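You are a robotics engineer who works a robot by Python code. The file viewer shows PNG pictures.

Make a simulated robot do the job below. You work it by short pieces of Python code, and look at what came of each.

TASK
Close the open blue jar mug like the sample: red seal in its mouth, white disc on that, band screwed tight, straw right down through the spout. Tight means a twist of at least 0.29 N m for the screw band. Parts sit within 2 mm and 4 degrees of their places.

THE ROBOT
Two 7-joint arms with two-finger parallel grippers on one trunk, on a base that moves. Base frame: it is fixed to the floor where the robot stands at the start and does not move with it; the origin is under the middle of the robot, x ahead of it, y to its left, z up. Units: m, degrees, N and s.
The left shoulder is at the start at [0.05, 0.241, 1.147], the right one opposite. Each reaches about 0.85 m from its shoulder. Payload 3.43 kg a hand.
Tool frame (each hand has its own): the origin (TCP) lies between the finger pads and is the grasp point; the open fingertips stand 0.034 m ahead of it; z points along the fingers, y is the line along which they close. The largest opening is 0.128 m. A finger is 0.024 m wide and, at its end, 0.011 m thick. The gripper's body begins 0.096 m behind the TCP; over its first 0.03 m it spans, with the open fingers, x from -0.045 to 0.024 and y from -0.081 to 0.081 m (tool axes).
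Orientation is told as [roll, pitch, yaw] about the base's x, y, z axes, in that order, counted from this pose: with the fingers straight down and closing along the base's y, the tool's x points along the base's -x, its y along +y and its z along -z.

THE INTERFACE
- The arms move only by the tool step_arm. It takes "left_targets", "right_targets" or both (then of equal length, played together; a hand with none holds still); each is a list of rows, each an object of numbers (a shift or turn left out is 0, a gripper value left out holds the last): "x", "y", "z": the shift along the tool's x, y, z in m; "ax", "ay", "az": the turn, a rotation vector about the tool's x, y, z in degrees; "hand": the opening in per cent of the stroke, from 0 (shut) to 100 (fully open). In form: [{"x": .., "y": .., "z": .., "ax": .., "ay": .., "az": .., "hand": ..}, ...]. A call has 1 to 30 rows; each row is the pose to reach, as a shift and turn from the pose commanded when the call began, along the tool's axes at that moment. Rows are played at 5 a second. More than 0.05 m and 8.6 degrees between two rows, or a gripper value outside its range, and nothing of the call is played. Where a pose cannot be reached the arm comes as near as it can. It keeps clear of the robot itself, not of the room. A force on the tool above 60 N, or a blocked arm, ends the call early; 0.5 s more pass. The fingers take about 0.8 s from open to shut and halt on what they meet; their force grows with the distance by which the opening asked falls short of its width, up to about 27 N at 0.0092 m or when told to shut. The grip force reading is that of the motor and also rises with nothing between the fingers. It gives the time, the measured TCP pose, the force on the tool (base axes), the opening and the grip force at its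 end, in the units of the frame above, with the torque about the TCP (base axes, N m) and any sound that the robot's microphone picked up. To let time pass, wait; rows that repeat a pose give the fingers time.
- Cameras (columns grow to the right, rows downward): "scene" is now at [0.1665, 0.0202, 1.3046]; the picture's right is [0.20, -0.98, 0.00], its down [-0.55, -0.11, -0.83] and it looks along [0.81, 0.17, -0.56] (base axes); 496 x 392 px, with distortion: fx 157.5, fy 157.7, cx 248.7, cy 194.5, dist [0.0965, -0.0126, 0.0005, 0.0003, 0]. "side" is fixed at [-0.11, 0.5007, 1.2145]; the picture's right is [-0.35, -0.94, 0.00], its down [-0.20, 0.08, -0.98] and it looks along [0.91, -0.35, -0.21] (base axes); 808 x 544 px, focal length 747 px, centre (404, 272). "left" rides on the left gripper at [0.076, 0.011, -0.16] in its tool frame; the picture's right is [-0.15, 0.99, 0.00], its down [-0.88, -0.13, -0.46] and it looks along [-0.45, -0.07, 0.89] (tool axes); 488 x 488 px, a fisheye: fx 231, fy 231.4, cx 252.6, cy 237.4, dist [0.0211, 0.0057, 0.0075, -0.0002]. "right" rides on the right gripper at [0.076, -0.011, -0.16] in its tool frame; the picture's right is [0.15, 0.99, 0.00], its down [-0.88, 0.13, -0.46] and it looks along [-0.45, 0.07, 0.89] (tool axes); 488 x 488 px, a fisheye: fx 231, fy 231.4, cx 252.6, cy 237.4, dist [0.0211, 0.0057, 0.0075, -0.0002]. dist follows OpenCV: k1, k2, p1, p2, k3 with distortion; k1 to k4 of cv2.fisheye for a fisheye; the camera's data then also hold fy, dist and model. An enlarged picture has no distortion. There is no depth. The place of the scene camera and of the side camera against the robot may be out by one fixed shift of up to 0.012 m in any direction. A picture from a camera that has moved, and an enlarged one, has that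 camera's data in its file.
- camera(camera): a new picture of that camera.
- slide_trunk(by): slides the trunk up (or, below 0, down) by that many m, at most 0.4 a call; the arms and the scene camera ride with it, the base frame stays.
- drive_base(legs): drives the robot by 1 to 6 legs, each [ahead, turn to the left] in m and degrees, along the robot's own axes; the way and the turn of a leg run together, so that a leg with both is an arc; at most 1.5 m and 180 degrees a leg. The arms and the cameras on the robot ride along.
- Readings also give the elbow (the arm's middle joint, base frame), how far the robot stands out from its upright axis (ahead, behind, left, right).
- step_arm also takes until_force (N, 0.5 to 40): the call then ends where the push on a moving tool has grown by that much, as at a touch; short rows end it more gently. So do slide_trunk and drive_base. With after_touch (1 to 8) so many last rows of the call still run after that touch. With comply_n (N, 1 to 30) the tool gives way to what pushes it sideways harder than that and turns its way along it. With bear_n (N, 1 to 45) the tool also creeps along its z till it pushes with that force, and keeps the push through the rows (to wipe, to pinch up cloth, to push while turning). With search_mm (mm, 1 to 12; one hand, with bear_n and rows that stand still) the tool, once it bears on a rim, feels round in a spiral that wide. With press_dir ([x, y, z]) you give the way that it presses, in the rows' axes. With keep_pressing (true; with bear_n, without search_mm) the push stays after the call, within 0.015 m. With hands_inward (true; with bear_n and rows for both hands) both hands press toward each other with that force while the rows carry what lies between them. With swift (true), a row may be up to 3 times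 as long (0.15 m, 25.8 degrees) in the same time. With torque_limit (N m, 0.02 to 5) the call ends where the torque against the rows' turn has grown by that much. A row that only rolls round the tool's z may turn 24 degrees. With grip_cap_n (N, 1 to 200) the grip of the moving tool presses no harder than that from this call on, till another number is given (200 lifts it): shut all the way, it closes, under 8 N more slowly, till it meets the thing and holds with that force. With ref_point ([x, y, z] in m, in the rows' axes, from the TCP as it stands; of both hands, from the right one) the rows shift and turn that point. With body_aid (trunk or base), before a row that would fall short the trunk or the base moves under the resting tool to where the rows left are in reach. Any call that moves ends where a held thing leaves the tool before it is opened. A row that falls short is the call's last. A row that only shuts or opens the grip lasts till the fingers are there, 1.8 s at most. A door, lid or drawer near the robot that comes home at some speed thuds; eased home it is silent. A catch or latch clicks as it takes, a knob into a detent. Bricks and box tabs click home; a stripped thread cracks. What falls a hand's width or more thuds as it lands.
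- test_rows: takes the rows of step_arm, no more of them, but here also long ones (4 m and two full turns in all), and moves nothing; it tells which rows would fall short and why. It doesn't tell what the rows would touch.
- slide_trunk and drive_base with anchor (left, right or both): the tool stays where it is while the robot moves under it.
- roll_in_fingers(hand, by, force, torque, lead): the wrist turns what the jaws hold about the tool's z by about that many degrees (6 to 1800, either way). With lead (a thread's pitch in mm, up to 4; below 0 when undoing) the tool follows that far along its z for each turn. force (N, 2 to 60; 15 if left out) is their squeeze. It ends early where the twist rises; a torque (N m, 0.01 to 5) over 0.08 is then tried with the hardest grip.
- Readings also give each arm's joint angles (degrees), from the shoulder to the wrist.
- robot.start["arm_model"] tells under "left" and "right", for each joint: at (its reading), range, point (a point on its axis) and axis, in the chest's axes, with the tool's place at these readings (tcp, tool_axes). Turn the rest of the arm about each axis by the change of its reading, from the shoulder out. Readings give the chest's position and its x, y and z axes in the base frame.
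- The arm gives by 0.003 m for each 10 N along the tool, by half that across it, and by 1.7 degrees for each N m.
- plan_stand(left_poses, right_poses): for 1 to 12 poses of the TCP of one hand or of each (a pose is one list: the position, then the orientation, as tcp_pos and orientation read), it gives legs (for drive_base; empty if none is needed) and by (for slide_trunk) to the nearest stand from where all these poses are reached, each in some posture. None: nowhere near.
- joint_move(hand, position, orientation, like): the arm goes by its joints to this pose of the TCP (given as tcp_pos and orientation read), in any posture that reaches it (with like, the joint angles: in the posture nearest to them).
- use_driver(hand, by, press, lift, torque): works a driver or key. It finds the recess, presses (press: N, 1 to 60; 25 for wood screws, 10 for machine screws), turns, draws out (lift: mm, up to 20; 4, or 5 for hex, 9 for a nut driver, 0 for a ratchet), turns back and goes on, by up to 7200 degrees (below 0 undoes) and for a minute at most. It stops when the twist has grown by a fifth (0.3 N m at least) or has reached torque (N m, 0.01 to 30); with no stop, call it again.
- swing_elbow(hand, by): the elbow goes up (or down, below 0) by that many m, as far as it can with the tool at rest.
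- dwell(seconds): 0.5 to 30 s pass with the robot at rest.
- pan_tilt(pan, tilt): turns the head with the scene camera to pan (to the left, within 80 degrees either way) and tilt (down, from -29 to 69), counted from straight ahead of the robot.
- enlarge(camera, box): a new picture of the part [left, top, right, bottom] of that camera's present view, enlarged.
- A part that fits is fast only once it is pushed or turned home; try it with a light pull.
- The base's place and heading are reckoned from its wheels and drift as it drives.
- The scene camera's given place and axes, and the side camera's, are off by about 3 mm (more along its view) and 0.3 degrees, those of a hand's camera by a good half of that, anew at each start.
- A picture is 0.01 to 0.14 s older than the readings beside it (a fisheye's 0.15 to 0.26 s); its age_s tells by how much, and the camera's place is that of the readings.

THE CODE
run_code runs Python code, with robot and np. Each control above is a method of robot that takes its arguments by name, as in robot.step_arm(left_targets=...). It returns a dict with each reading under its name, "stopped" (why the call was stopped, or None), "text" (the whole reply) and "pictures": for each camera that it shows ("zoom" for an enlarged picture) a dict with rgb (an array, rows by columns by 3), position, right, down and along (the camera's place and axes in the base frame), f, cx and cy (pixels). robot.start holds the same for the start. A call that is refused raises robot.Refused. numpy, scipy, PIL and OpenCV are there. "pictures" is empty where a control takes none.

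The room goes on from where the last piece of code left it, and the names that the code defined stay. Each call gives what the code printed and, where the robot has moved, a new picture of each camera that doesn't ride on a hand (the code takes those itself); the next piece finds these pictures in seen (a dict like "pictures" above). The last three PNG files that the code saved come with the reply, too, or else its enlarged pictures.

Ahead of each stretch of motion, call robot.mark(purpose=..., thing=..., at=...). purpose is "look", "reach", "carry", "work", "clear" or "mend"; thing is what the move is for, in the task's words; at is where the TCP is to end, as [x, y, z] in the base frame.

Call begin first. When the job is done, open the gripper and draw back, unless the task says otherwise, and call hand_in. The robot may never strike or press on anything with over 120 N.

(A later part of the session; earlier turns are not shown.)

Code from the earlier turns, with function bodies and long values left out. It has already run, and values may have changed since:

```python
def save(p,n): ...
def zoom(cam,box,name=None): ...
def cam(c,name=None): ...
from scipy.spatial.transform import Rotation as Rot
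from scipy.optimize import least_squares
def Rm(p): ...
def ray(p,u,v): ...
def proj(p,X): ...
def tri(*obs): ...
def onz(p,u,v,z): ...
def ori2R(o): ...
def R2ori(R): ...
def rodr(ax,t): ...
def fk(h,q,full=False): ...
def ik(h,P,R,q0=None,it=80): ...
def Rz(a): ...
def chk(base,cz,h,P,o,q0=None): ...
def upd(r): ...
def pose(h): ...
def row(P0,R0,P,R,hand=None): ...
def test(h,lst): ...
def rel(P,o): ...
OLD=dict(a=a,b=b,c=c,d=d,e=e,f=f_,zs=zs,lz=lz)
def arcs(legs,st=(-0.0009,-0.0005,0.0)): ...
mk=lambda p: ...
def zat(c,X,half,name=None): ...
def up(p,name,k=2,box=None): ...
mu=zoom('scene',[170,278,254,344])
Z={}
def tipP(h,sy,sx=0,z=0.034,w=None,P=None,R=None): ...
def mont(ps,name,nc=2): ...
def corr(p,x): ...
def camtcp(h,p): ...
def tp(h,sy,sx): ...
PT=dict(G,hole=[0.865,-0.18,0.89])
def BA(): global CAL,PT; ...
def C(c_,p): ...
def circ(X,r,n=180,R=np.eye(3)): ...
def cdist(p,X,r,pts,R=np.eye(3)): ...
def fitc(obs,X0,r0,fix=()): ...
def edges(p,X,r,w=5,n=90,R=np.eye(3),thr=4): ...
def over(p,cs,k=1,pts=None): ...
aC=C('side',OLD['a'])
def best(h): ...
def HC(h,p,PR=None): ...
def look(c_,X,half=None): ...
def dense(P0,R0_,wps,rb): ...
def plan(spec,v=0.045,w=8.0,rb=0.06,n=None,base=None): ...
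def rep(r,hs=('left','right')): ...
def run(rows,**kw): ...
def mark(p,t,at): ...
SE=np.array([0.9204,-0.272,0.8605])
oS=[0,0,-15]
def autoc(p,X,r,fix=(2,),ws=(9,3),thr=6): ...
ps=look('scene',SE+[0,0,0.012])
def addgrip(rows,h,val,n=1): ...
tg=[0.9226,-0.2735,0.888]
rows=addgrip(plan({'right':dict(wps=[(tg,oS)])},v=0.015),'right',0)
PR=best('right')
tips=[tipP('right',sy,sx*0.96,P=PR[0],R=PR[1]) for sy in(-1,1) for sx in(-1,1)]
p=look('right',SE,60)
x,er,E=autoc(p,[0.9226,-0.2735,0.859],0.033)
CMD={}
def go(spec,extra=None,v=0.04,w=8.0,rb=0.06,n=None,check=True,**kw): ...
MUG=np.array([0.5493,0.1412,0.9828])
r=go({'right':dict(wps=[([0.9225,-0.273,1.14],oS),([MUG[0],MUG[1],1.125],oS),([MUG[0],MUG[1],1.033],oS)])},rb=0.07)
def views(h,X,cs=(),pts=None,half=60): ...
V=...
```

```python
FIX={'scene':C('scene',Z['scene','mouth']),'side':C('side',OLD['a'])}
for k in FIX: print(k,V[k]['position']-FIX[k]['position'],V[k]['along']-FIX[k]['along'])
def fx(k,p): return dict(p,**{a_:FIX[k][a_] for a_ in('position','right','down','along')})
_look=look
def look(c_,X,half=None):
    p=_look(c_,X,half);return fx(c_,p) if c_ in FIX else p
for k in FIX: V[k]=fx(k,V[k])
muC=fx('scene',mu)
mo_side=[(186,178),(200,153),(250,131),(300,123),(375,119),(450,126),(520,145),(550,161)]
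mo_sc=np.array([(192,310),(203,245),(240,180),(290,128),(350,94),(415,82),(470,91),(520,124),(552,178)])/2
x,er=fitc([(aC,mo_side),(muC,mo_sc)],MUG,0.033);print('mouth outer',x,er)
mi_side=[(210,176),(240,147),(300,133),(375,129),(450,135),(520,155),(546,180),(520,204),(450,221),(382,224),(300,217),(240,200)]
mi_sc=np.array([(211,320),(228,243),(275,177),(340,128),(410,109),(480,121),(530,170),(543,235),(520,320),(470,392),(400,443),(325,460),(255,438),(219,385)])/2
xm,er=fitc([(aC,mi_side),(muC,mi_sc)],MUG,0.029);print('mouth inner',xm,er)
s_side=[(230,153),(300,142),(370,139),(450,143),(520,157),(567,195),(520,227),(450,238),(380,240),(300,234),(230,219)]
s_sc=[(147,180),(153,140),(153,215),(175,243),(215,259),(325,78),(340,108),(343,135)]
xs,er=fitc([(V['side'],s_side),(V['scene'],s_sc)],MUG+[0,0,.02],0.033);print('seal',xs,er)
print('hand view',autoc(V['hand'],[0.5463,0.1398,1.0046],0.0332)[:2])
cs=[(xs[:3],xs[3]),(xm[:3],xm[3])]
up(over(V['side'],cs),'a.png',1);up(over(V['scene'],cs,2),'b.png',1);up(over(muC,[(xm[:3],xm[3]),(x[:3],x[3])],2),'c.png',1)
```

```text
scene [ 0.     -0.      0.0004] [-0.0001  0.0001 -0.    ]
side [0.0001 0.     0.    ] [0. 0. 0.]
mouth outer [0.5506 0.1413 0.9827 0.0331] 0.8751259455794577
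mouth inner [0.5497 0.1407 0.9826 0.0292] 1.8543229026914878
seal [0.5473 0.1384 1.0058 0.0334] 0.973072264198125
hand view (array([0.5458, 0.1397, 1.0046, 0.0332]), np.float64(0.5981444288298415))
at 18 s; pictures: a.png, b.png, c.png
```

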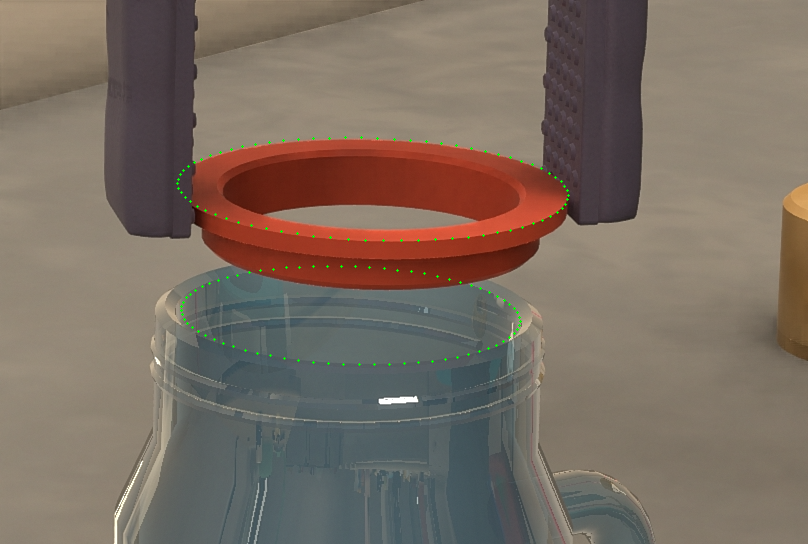

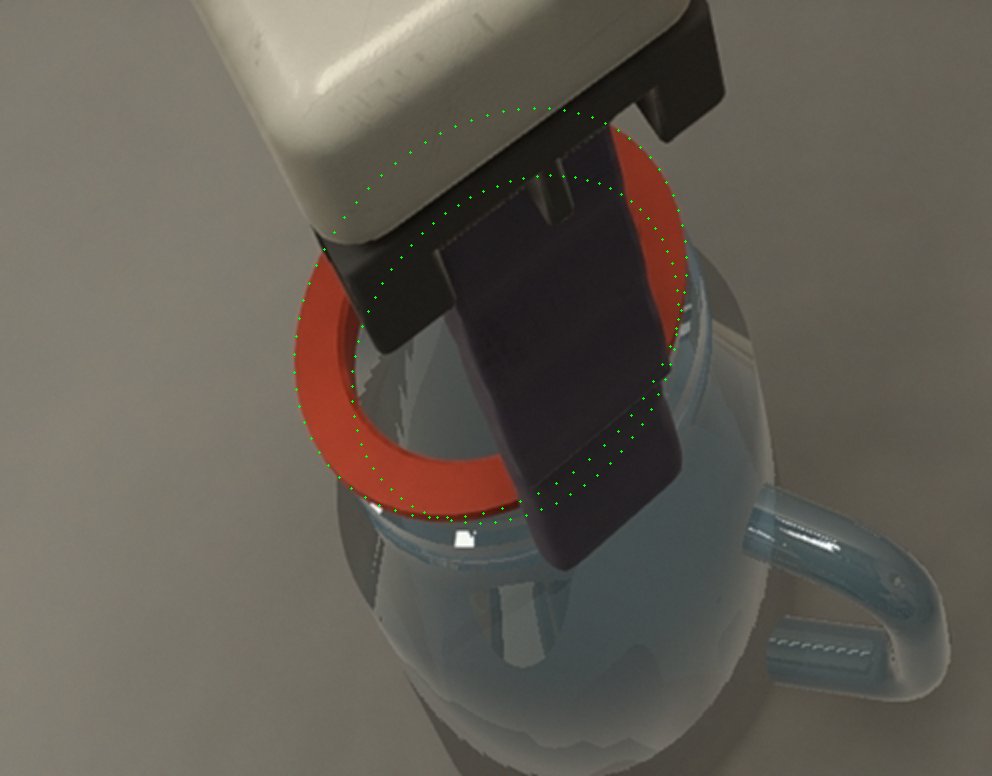

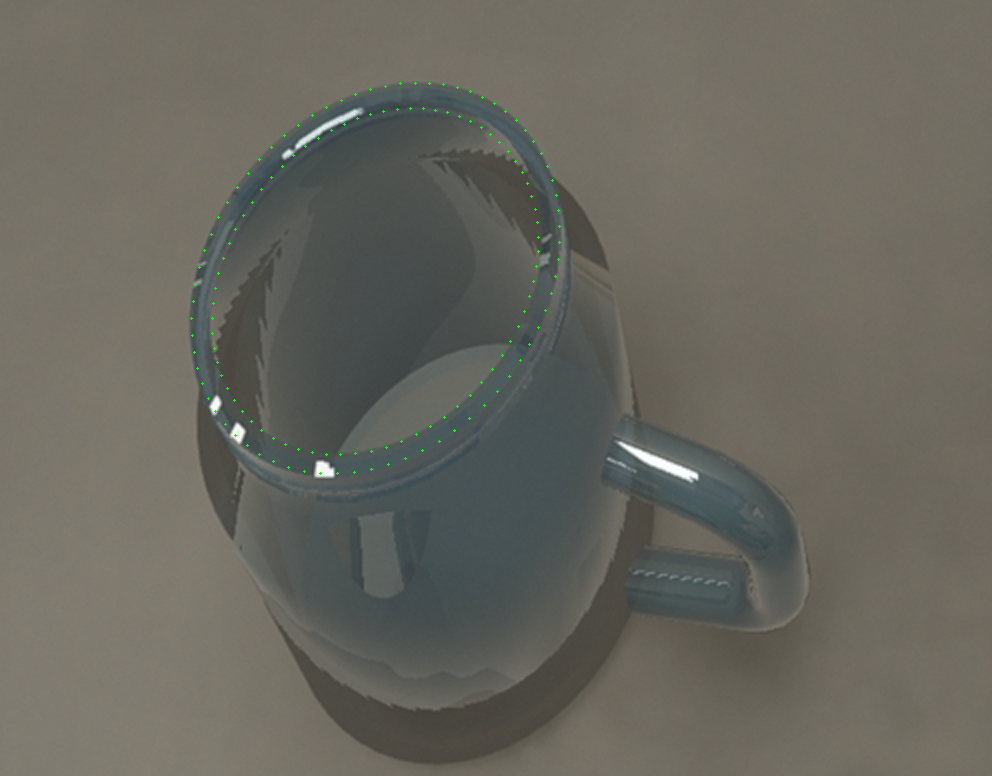

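```python
MUG=np.array([0.5503,0.1412,0.9827])
def rebase(h): CMD[h]=(best(h)[0],CMD[h][1])
rebase('right');P=CMD['right'][0];sh=np.array([0.003,0.0027,0])
mark('carry','red seal',P+sh-[0,0,0.020])
r=go({'right':dict(wps=[(P+sh-[0,0,0.007],oS),(P+sh-[0,0,0.0215],oS)])},v=0.003,rb=0.002,until_force=6)
print(r['text'][:300])
V=views('right',MUG)
```

```text
t 20.6 stopped stopped in row 10 (right hand): the force on the tool changed by as much as was asked; the commanded pose now lies on the row's line, as far along as the tool got
right [0.5517, 0.143, 1.0176] [-0.1, 0.0, -15.0] F [-0.9, -2.3, 0.2] T [-0.03, 0.03, 0.0] w 0.0654 gf 9.2 q [107.3, -14.7, -97.3, 87.4, -72.4, 79.5, -43.4] el [0.6891, -0.1179, 1.3026]
right joints allow a turn about the tool's z of [80.0, -130.0]
stopped in row 10 (right hand) the force on the tool changed by as much as was asked; the commanded pose now lies on the row's line, as far along as the tool got
chest [0.3281, -0.1114, 1.2176]
right best [0.5515 0.1428 1.0177] [ -0.089    0.0022 -15.0517]
clock: 20.6
left_tcp_pos: [0.6302, 0.3901, 1.1393]
left_orientation: [0.0, 0.1, 22.1]
left_ft_force: [0.2, -0.1, 0.1]
left_wrist_torque: [0.0, -0.01, 0.01]
left_grip_width: 0.1279
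left_finger_force: 0.1
left_joint angles: [128.6, 55.7, -115.4, 89.9, -69.2, 97.5, -149.1]
left_elbow: [0.3337, 0.4176,
at 21 s; pictures: scene, side, a.png, b.png, c.png
```

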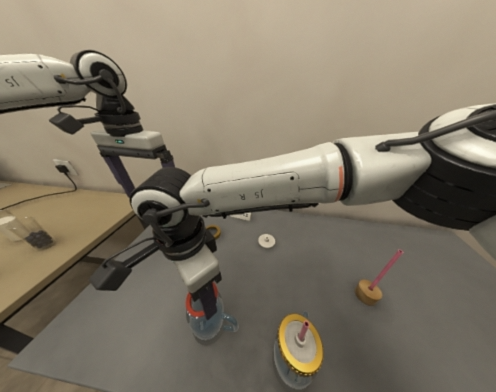

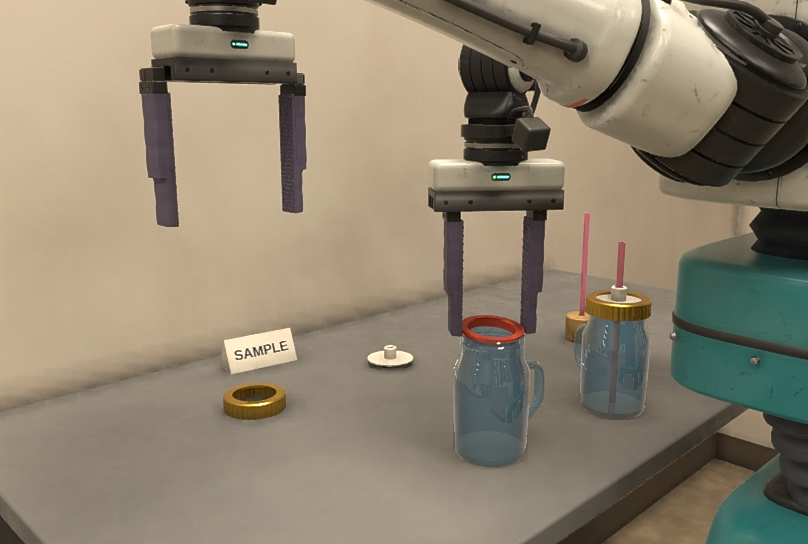

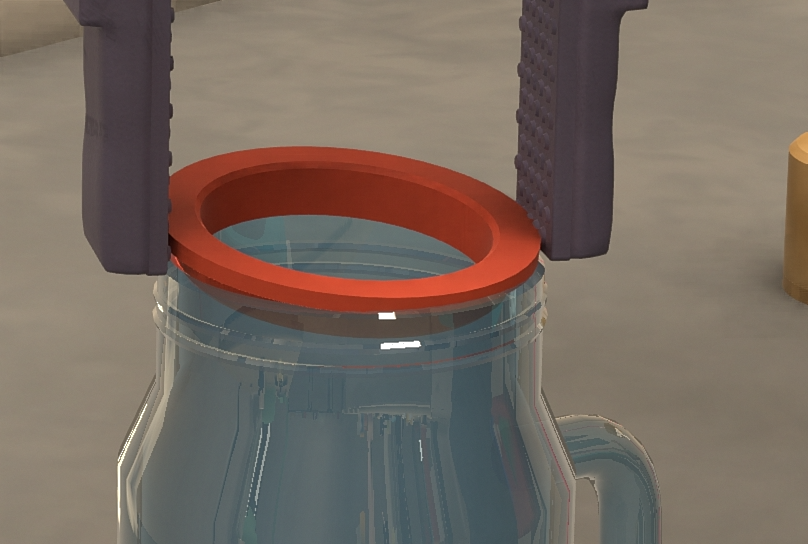

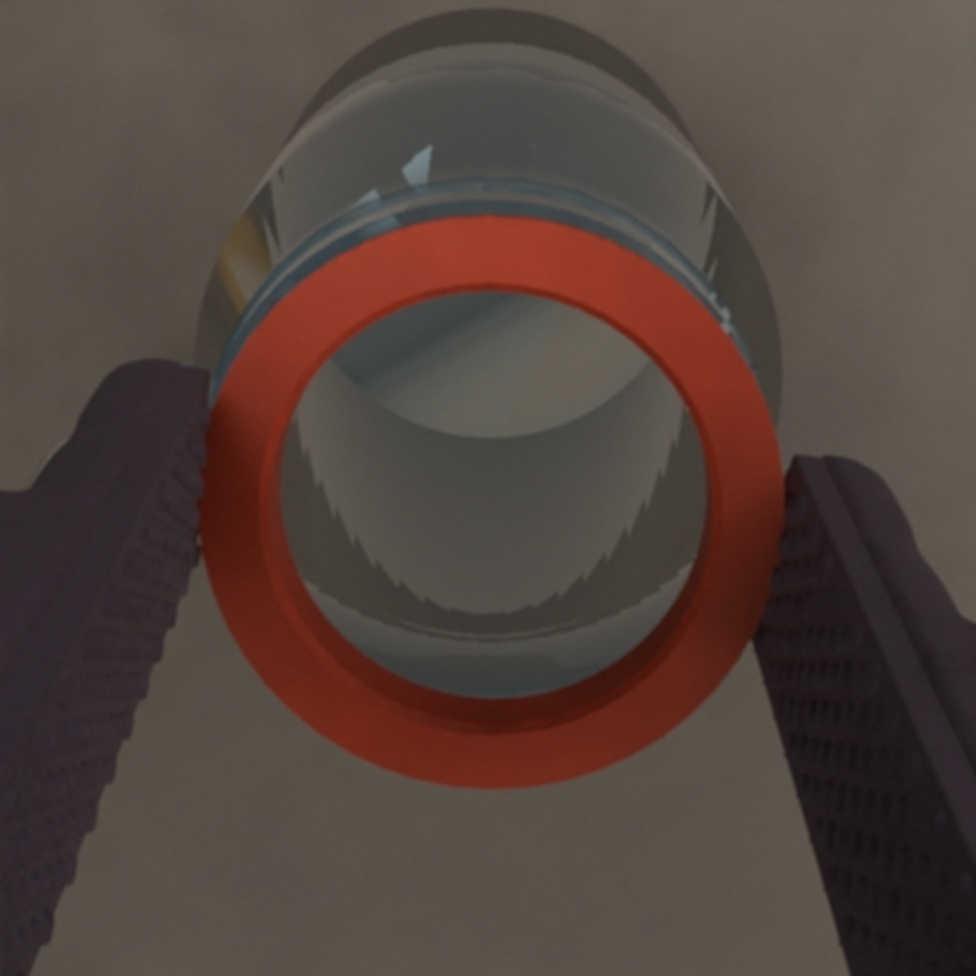

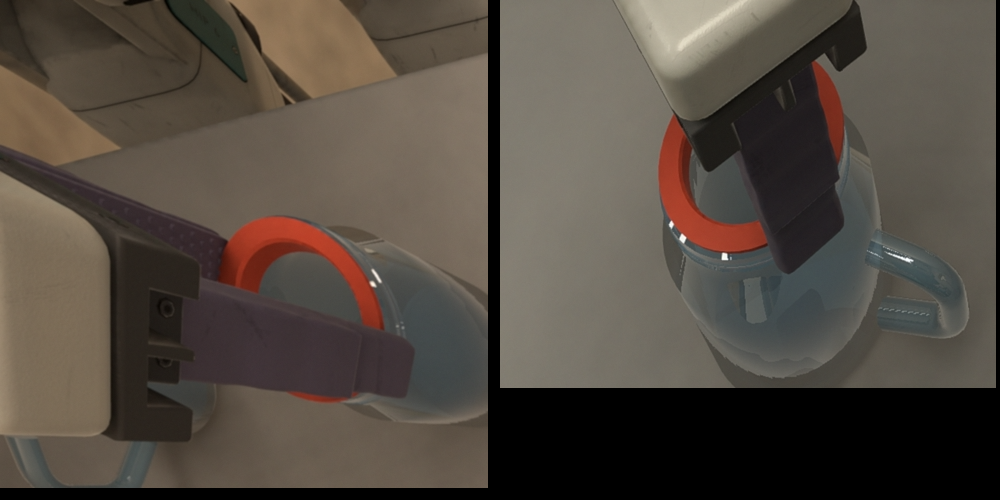

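```python
def fitt(obs,X0,r,tilt0=(0,0)):
    def f(y):
        R=Rot.from_rotvec([y[3],y[4],0]).as_matrix();return np.concatenate([cdist(p,y[:3],r,pts,R)*wt for p,pts,wt in obs])
    so=least_squares(f,np.r_[X0,tilt0],x_scale=[.001]*3+[.03]*2,loss='soft_l1');y=so.x
    return y[:3],Rot.from_rotvec([y[3],y[4],0]).as_matrix(),np.abs(so.fun).mean()
s_side=[(172,176),(220,155),(300,147),(380,151),(450,168),(510,197),(541,240),(520,273),(460,292),(380,297),(300,289),(230,270),(185,244)]
s_sc=[(159,180),(164,140),(166,210),(190,238),(228,250),(330,78),(341,100),(344,125)]
X,R_,er=fitt([(V['side'],s_side,1),(V['scene'],s_sc,1)],MUG+[0,0,.007],0.0334);print(X,R_[:,2],er,X-MUG)
print(pose('right')[0],camtcp('right',cam('right'))[0])
aN=fx('side',zoom('side',[430,305,565,395]));mont([OLD['a'],aN],'a.png',1)
```

```text
[0.5519 0.1413 0.9894] [-0.1235 -0.008   0.9923] 0.7266193322581307 [0.0016 0.0001 0.0067]
[0.5517 0.143  1.0176] [0.5517 0.1422 1.0176]
at 21 s; pictures: a.png
```

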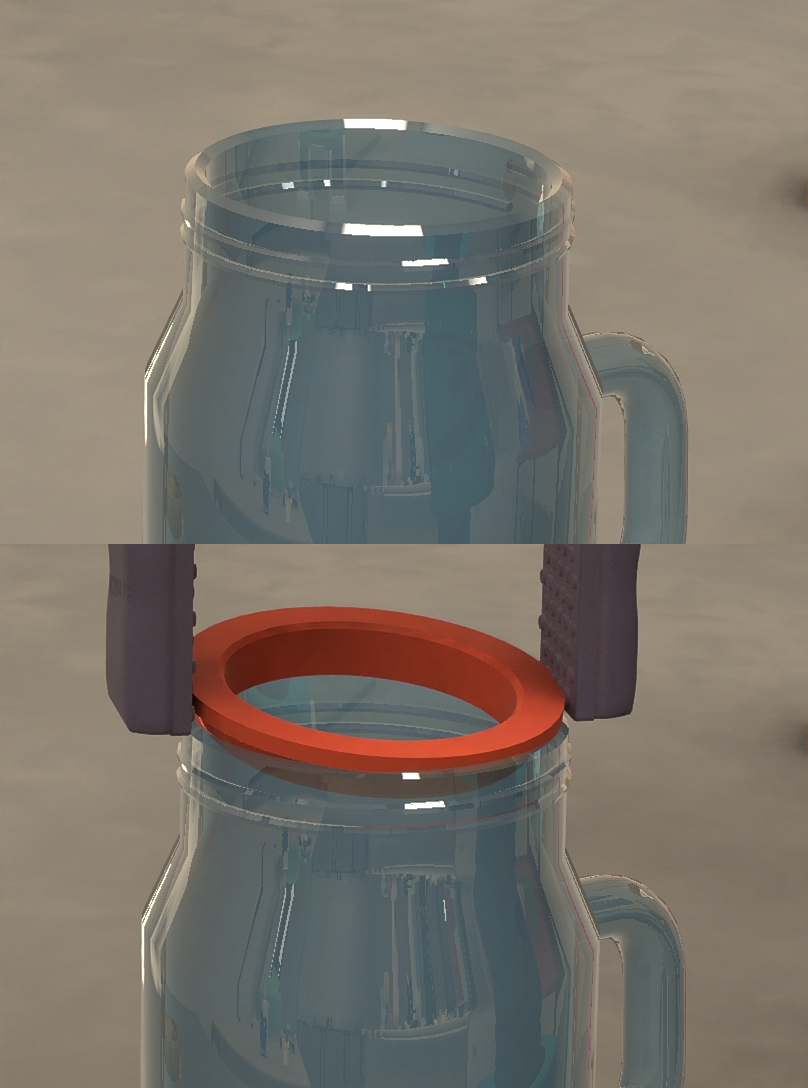

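```python
P=CMD['right'][0];sh=np.array([-0.0018,-0.0006,0])
mark('work','red seal',P+sh-[0,0,0.004])
r=go({'right':dict(wps=[(P+sh,oS),(P+sh-[0,0,0.0045],oS)])},v=0.0015,rb=0.0005,until_force=10,extra=lambda R_:addgrip(R_,'none',0,1))
V=views('right',MUG)
```

```text
t 22.4 stopped None
right [0.5503, 0.1417, 1.0154] [0.0, 0.1, -15.1] F [-0.6, 0.5, 8.6] T [-0.06, 0.0, -0.05] w 0.0654 gf 10.3 q [107.1, -14.7, -97.4, 88.0, -72.6, 79.1, -42.8] el [0.6891, -0.1179, 1.3026]
right joints allow a turn about the tool's z of [80.0, -130.0]
chest [0.3279, -0.1115, 1.2177]
right best [0.5489 0.1415 1.0156] [ -0.0145   0.1446 -15.1104]
at 22 s; pictures: scene, side, a.png, b.png, c.png
```

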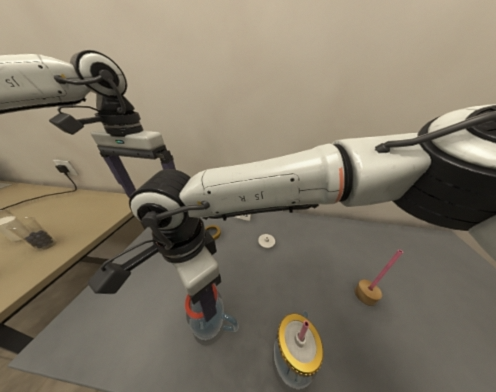

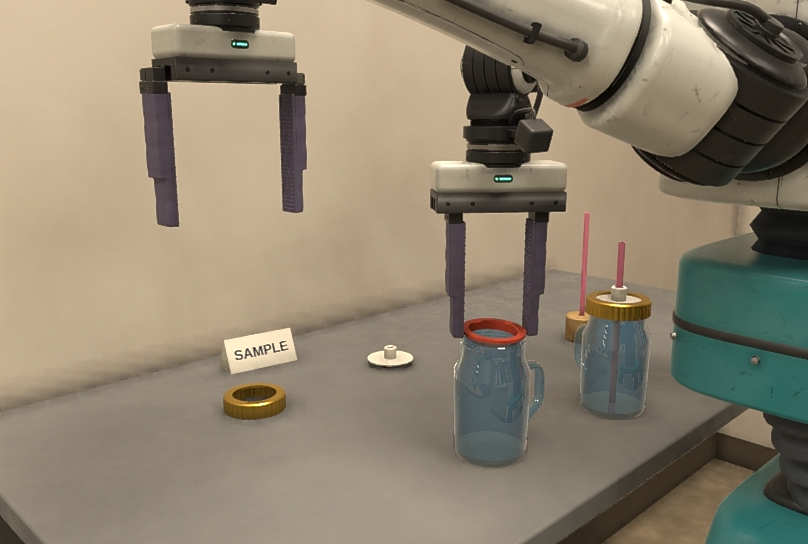

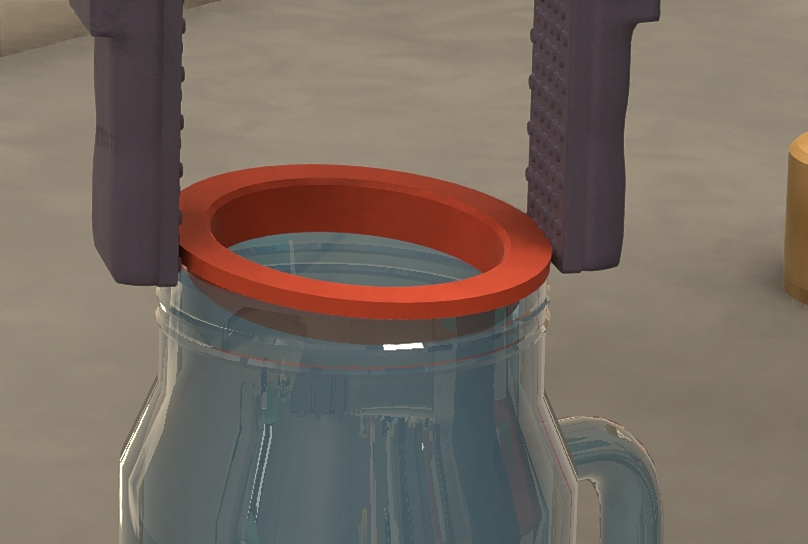

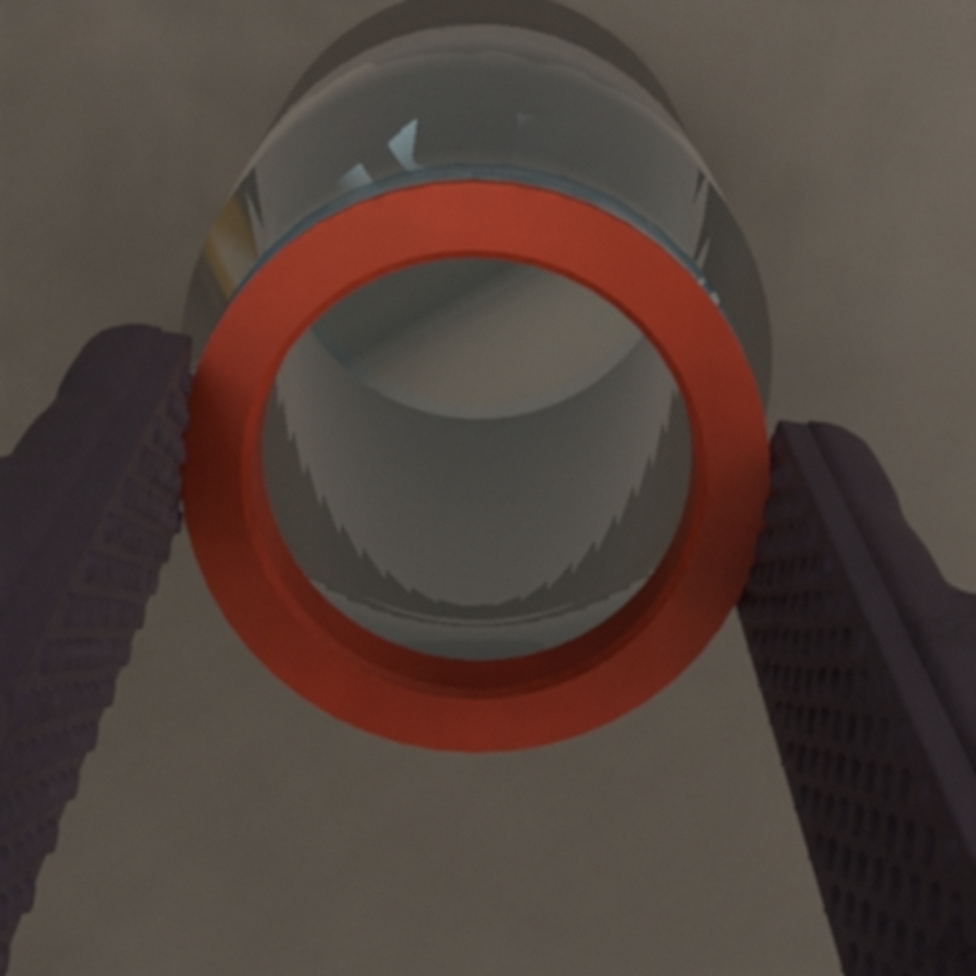

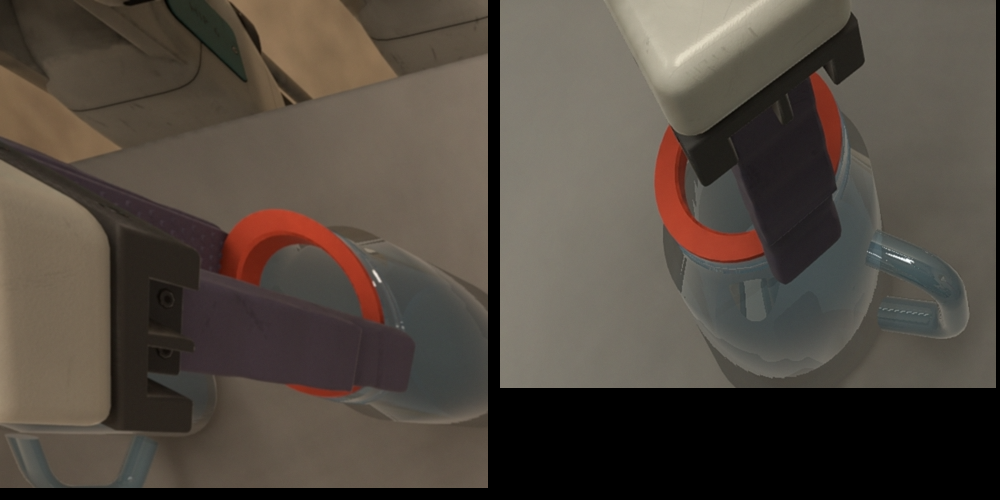

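```python
P=CMD['right'][0]-[0,0,0.0024];CMD['right']=(P,CMD['right'][1])
tg=[0.5497,0.1422,1.030]
mark('clear','red seal',tg)
def pre(h,val):
    def f(R_):
        for k in R_: R_[k].insert(0,{'hand':float(val)} if k.startswith(h) else {})
        return R_
    return f
r=go({'right':dict(wps=[(tg,oS)])},v=0.01,extra=pre('right',57))
V=views('right',MUG,cs=[(MUG+[0.0008,0,0.003],0.0334)])
```

```text
t 24.6 stopped None
right [0.5496, 0.1431, 1.0327] [-0.1, 0.1, -15.1] F [-0.1, 0.0, -0.4] T [-0.02, 0.01, 0.02] w 0.0728 gf 0.1 q [108.5, -14.5, -95.6, 87.3, -71.3, 81.0, -43.3] el [0.6892, -0.1206, 1.3108]
right joints allow a turn about the tool's z of [80.0, -130.0]
chest [0.3282, -0.1111, 1.2177]
right best [0.5492 0.1425 1.0323] [ -0.0982   0.0784 -15.0787]
at 25 s; pictures: scene, side, a.png, b.png, c.png
```

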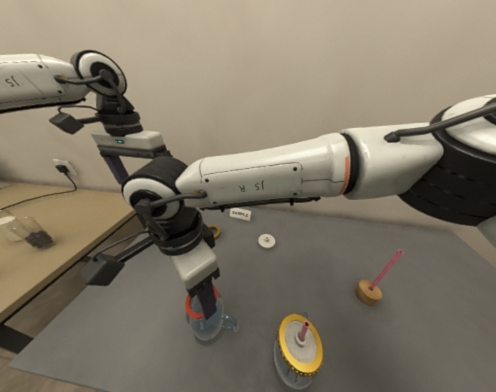

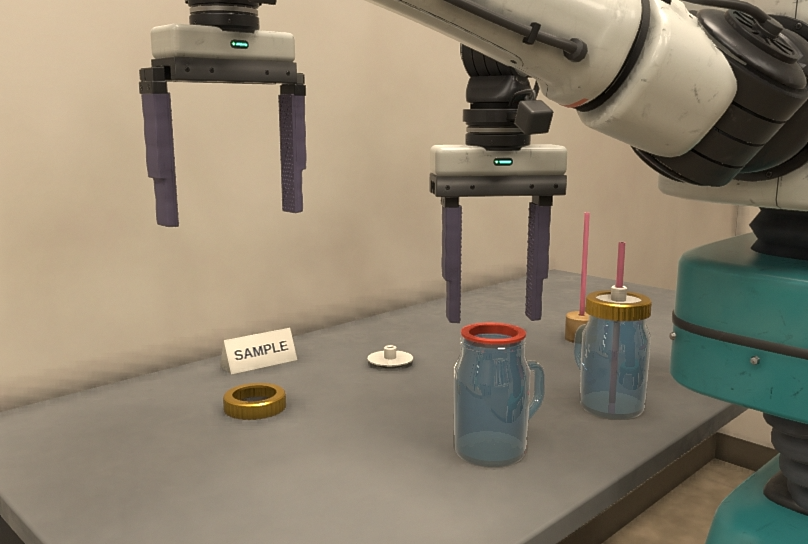

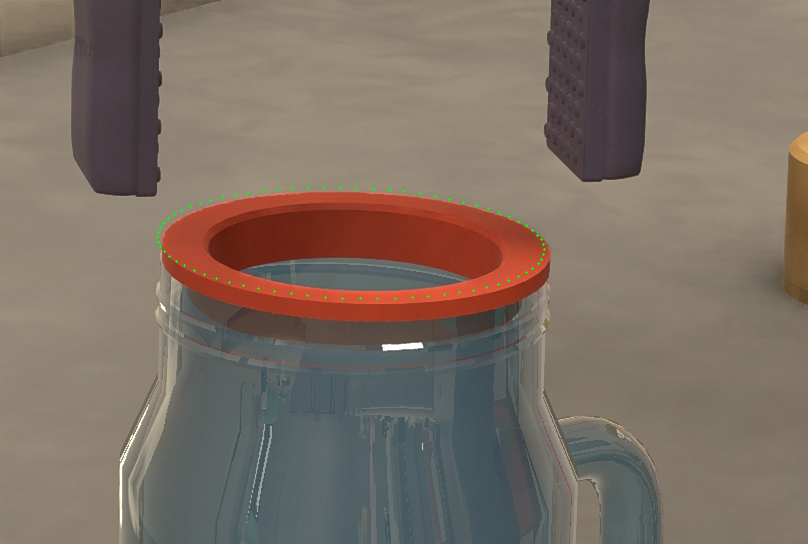

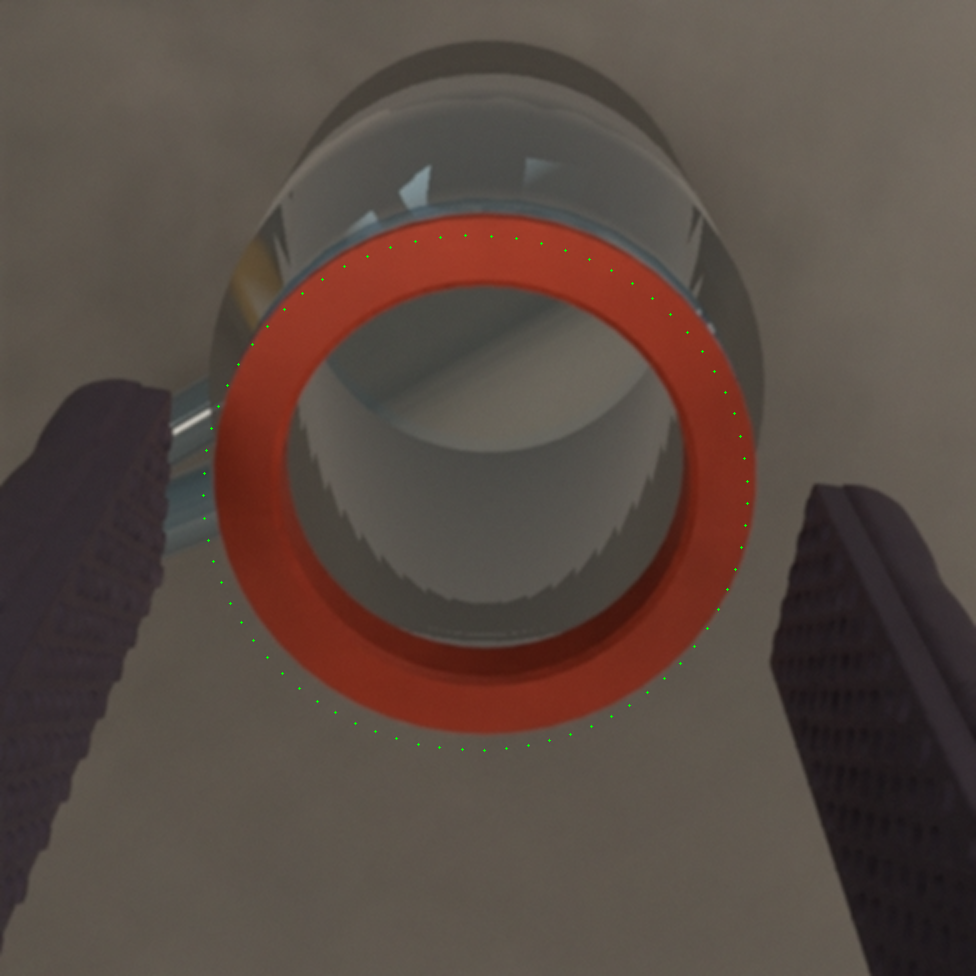

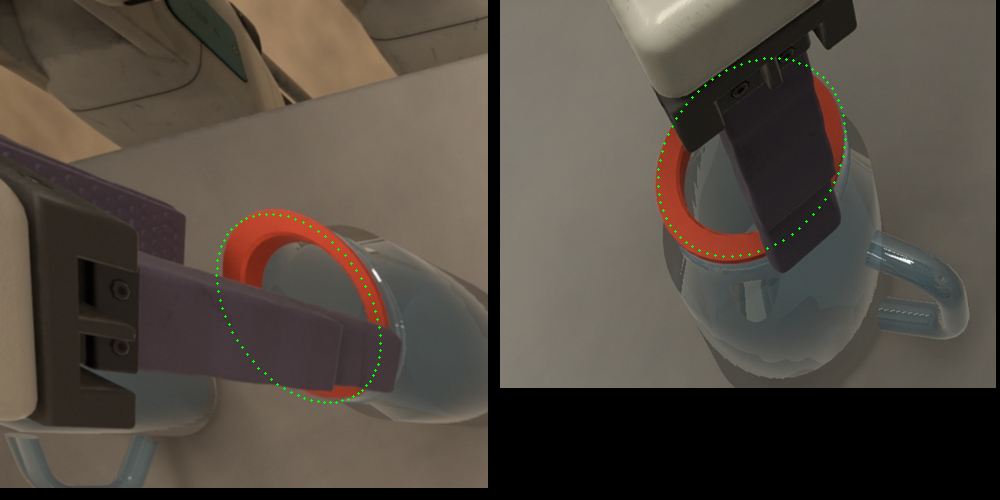

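```python
s_side=[(162,243),(180,219),(240,199),(340,192),(440,199),(520,222),(550,254),(520,285),(450,301),(370,304),(280,297),(200,277)]
s_sc=[(155,187),(161,148),(162,217),(186,246),(225,259),(333,92),(342,115),(344,135)]
X,R_,er=fitt([(V['side'],s_side,1),(V['scene'],s_sc,1)],MUG+[0,0,.003],0.0334);print('seal',X,R_[:,2],er);SEAT=X
xr=autoc(V['hand'],[0.549,0.143,0.9845],0.0333)[0];print('in right frame',xr)
DI=PT['spout'].copy();oL=[0,0,22]
CMD['left']=(best('left')[0],ori2R([0,0.05,22.05]));rebase('right')
mark('reach','white disc',[DI[0],DI[1],0.8955])
r=go({'right':dict(wps=[([0.555,0.135,1.135],[0,0,0]),([0.72,-0.11,1.14],[0,0,60])],hand=72),
      'left':dict(wps=[([0.74,0.31,1.09],oL),([DI[0],DI[1],0.985],oL),([DI[0],DI[1],0.93],oL)],hand=30)},rb=0.06)
if r:
    p=look('left',DI,55);x,er,E=autoc(p,DI-[0,0,0.016],0.033);print(x,er)
    PR=best('left');tips=[tipP('left',sy,sx*0.96,P=PR[0],R=PR[1]) for sy in(-1,1) for sx in(-1,1)]
    up(over(p,[(DI,0.009),(DI-[0,0,0.016],0.033)],2,tips),'a.png',1);ps=look('side',DI+[0,0,0.01]);up(over(ps,[],1,tips),'b.png',1)
    pc=look('scene',DI);up(over(pc,[],2,tips),'c.png',1)
```

```text
seal [0.55   0.1407 0.985 ] [-0.0024  0.006   1.    ] 0.8467223338122138
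in right frame [0.5493 0.1426 0.9845 0.0334]
t 27.7 stopped None
right [0.7206, -0.1106, 1.138] [0.2, 0.0, 60.2] F [0.1, -0.5, -0.1] T [-0.02, 0.01, 0.04] w 0.0911 gf 0.0 q [107.0, 40.5, -79.0, 114.9, -68.3, 103.7, -139.6] el [0.7554, -0.3981, 1.2946]
left [0.8606, 0.1408, 0.9296] [0.1, 0.2, 22.1] F [-0.5, 0.0, -0.6] T [-0.01, 0.0, 0.01] w 0.0389 gf 0.0 q [93.7, -0.6, -113.1, 45.3, -70.6, 76.7, -137.2] el [0.5787, 0.2292, 1.2294]
left joints allow a turn about the tool's z of [30.0, -310.0]
right joints allow a turn about the tool's z of [340.0, -30.0]
chest [0.3298, -0.1112, 1.2178]
right best [ 0.7202 -0.1107  1.1378] [ 0.2642 -0.0824 60.1261]
left best [0.8593 0.1417 0.93  ] [ 0.0881  0.2086 22.1522]
[0.8582 0.1413 0.8589 0.0324] 0.2173297791627858
at 28 s; pictures: scene, side, a.png, b.png, c.png
```

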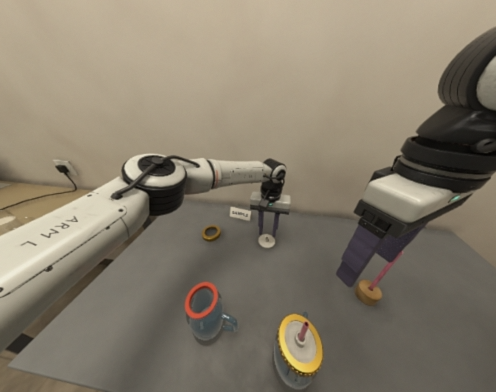

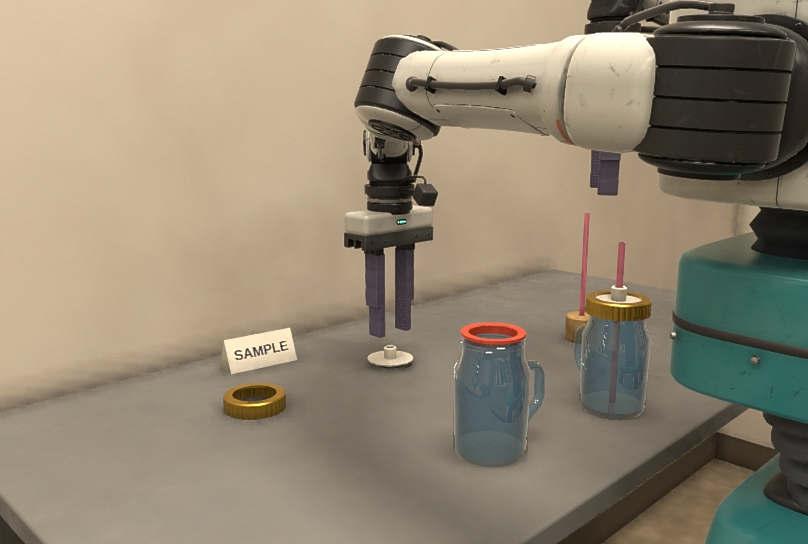

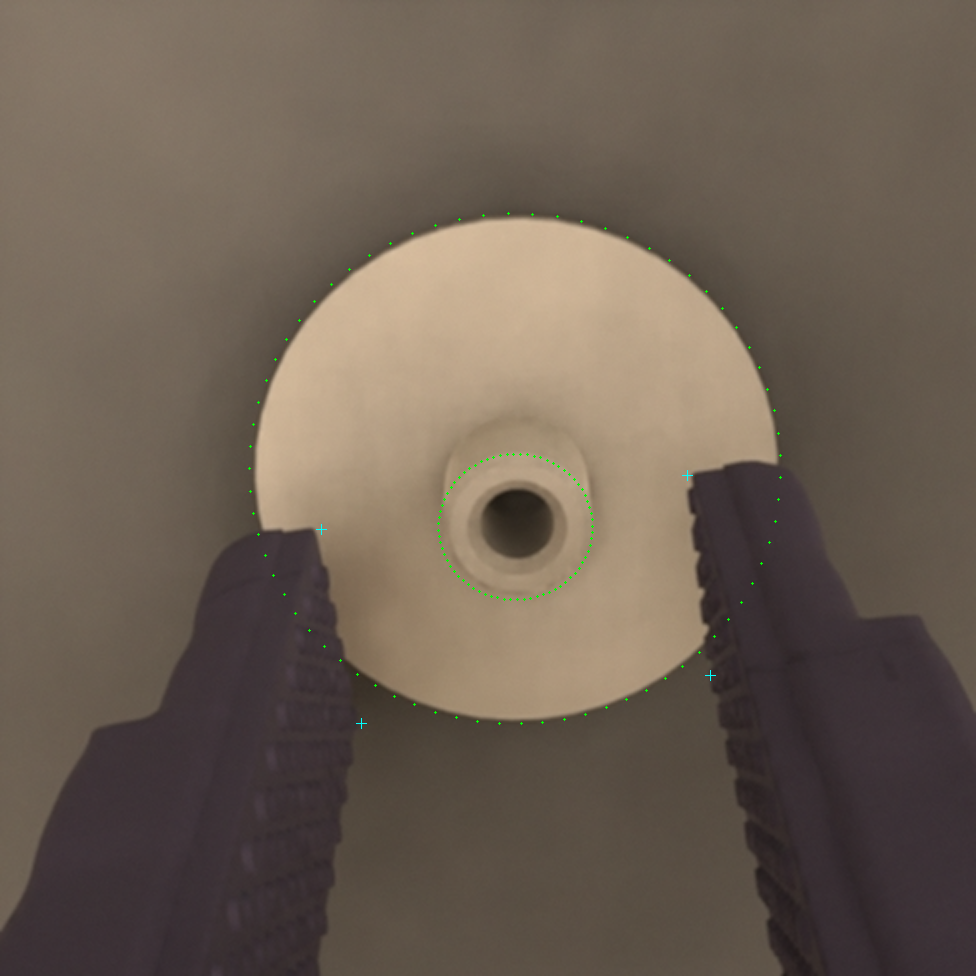

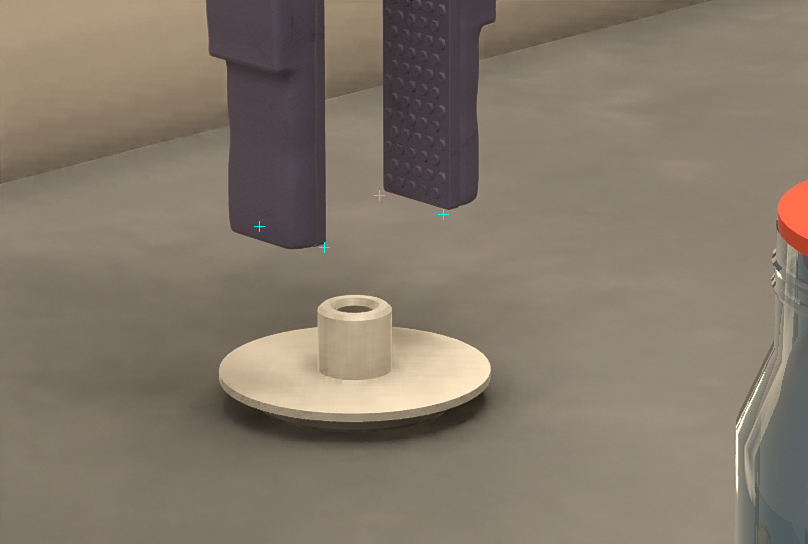

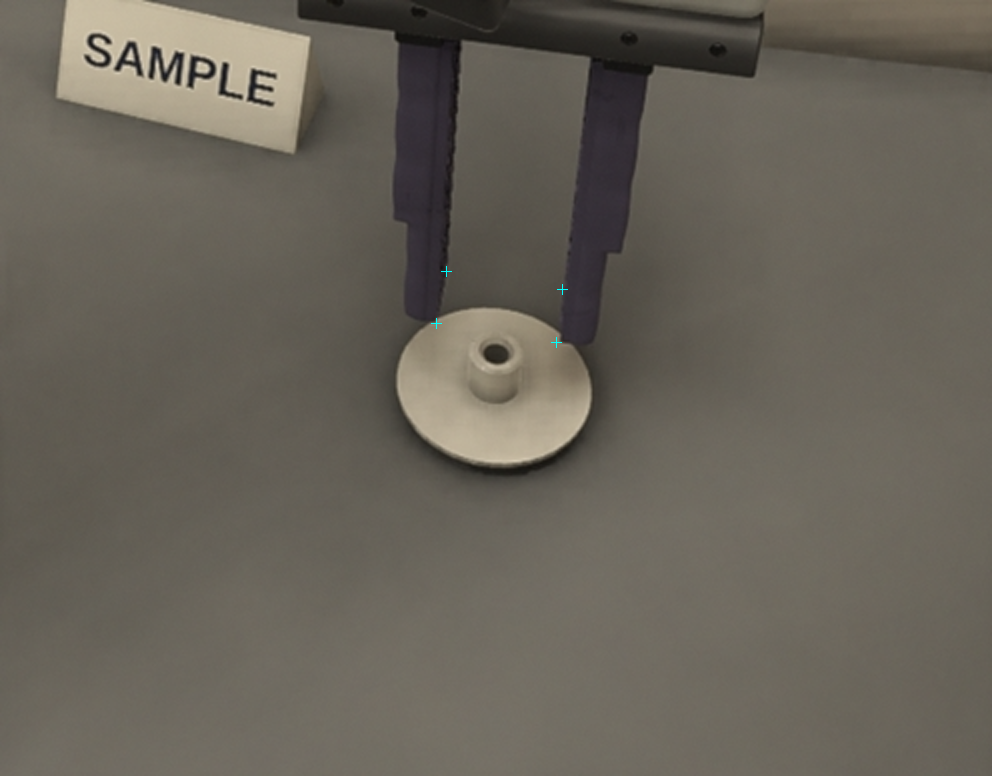

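```python
tg=[0.8580,0.1412,0.895]
mark('reach','white disc',tg)
r=go({'left':dict(wps=[(tg,oL)])},v=0.015,extra=lambda R_:addgrip(R_,'left',0),grip_cap_n=20)
g0=look('side',DI)
if r and not r['stopped'] and 0.013<r['left_grip_width']<0.02:
    mark('carry','white disc',[0.5497,0.1415,1.023])
    r=go({'left':dict(wps=[([0.852,0.1412,0.96],oL),([0.68,0.1415,1.07],oL),([0.5497,0.1415,1.068],oL),([0.5497,0.1415,1.038],oL)])},rb=0.05,extra=lambda R_:addgrip(R_,'none',0))
    if r: V=views('left',SEAT+[0,0,0.008])
```

```text
t 30.6 stopped None
left [0.8578, 0.1408, 0.8952] [0.1, 0.1, 22.2] F [0.0, 1.1, -0.1] T [-0.01, 0.0, 0.01] w 0.0167 gf 16.5 q [89.9, -1.5, -114.0, 43.4, -72.1, 73.9, -137.6] el [0.5805, 0.2222, 1.21]
left joints allow a turn about the tool's z of [30.0, -310.0]
chest [0.3298, -0.1111, 1.2178]
left best [0.8582 0.1408 0.8952] [ 0.0914  0.1598 22.1627]
t 33.6 stopped None
left [0.5501, 0.1389, 1.0362] [0.1, 0.2, 22.1] F [1.8, 1.1, 0.1] T [-0.01, -0.01, 0.03] w 0.0167 gf 16.4 q [125.7, 41.7, -114.3, 134.7, -70.1, 73.1, -95.7] el [0.3989, 0.3831, 1.3508]
left joints allow a turn about the tool's z of [80.0, -290.0]
chest [0.3299, -0.111, 1.2175]
left best [0.5497 0.1389 1.0358] [ 0.1269  0.2024 22.1208]
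at 34 s; pictures: scene, side, a.png, b.png, c.png
```

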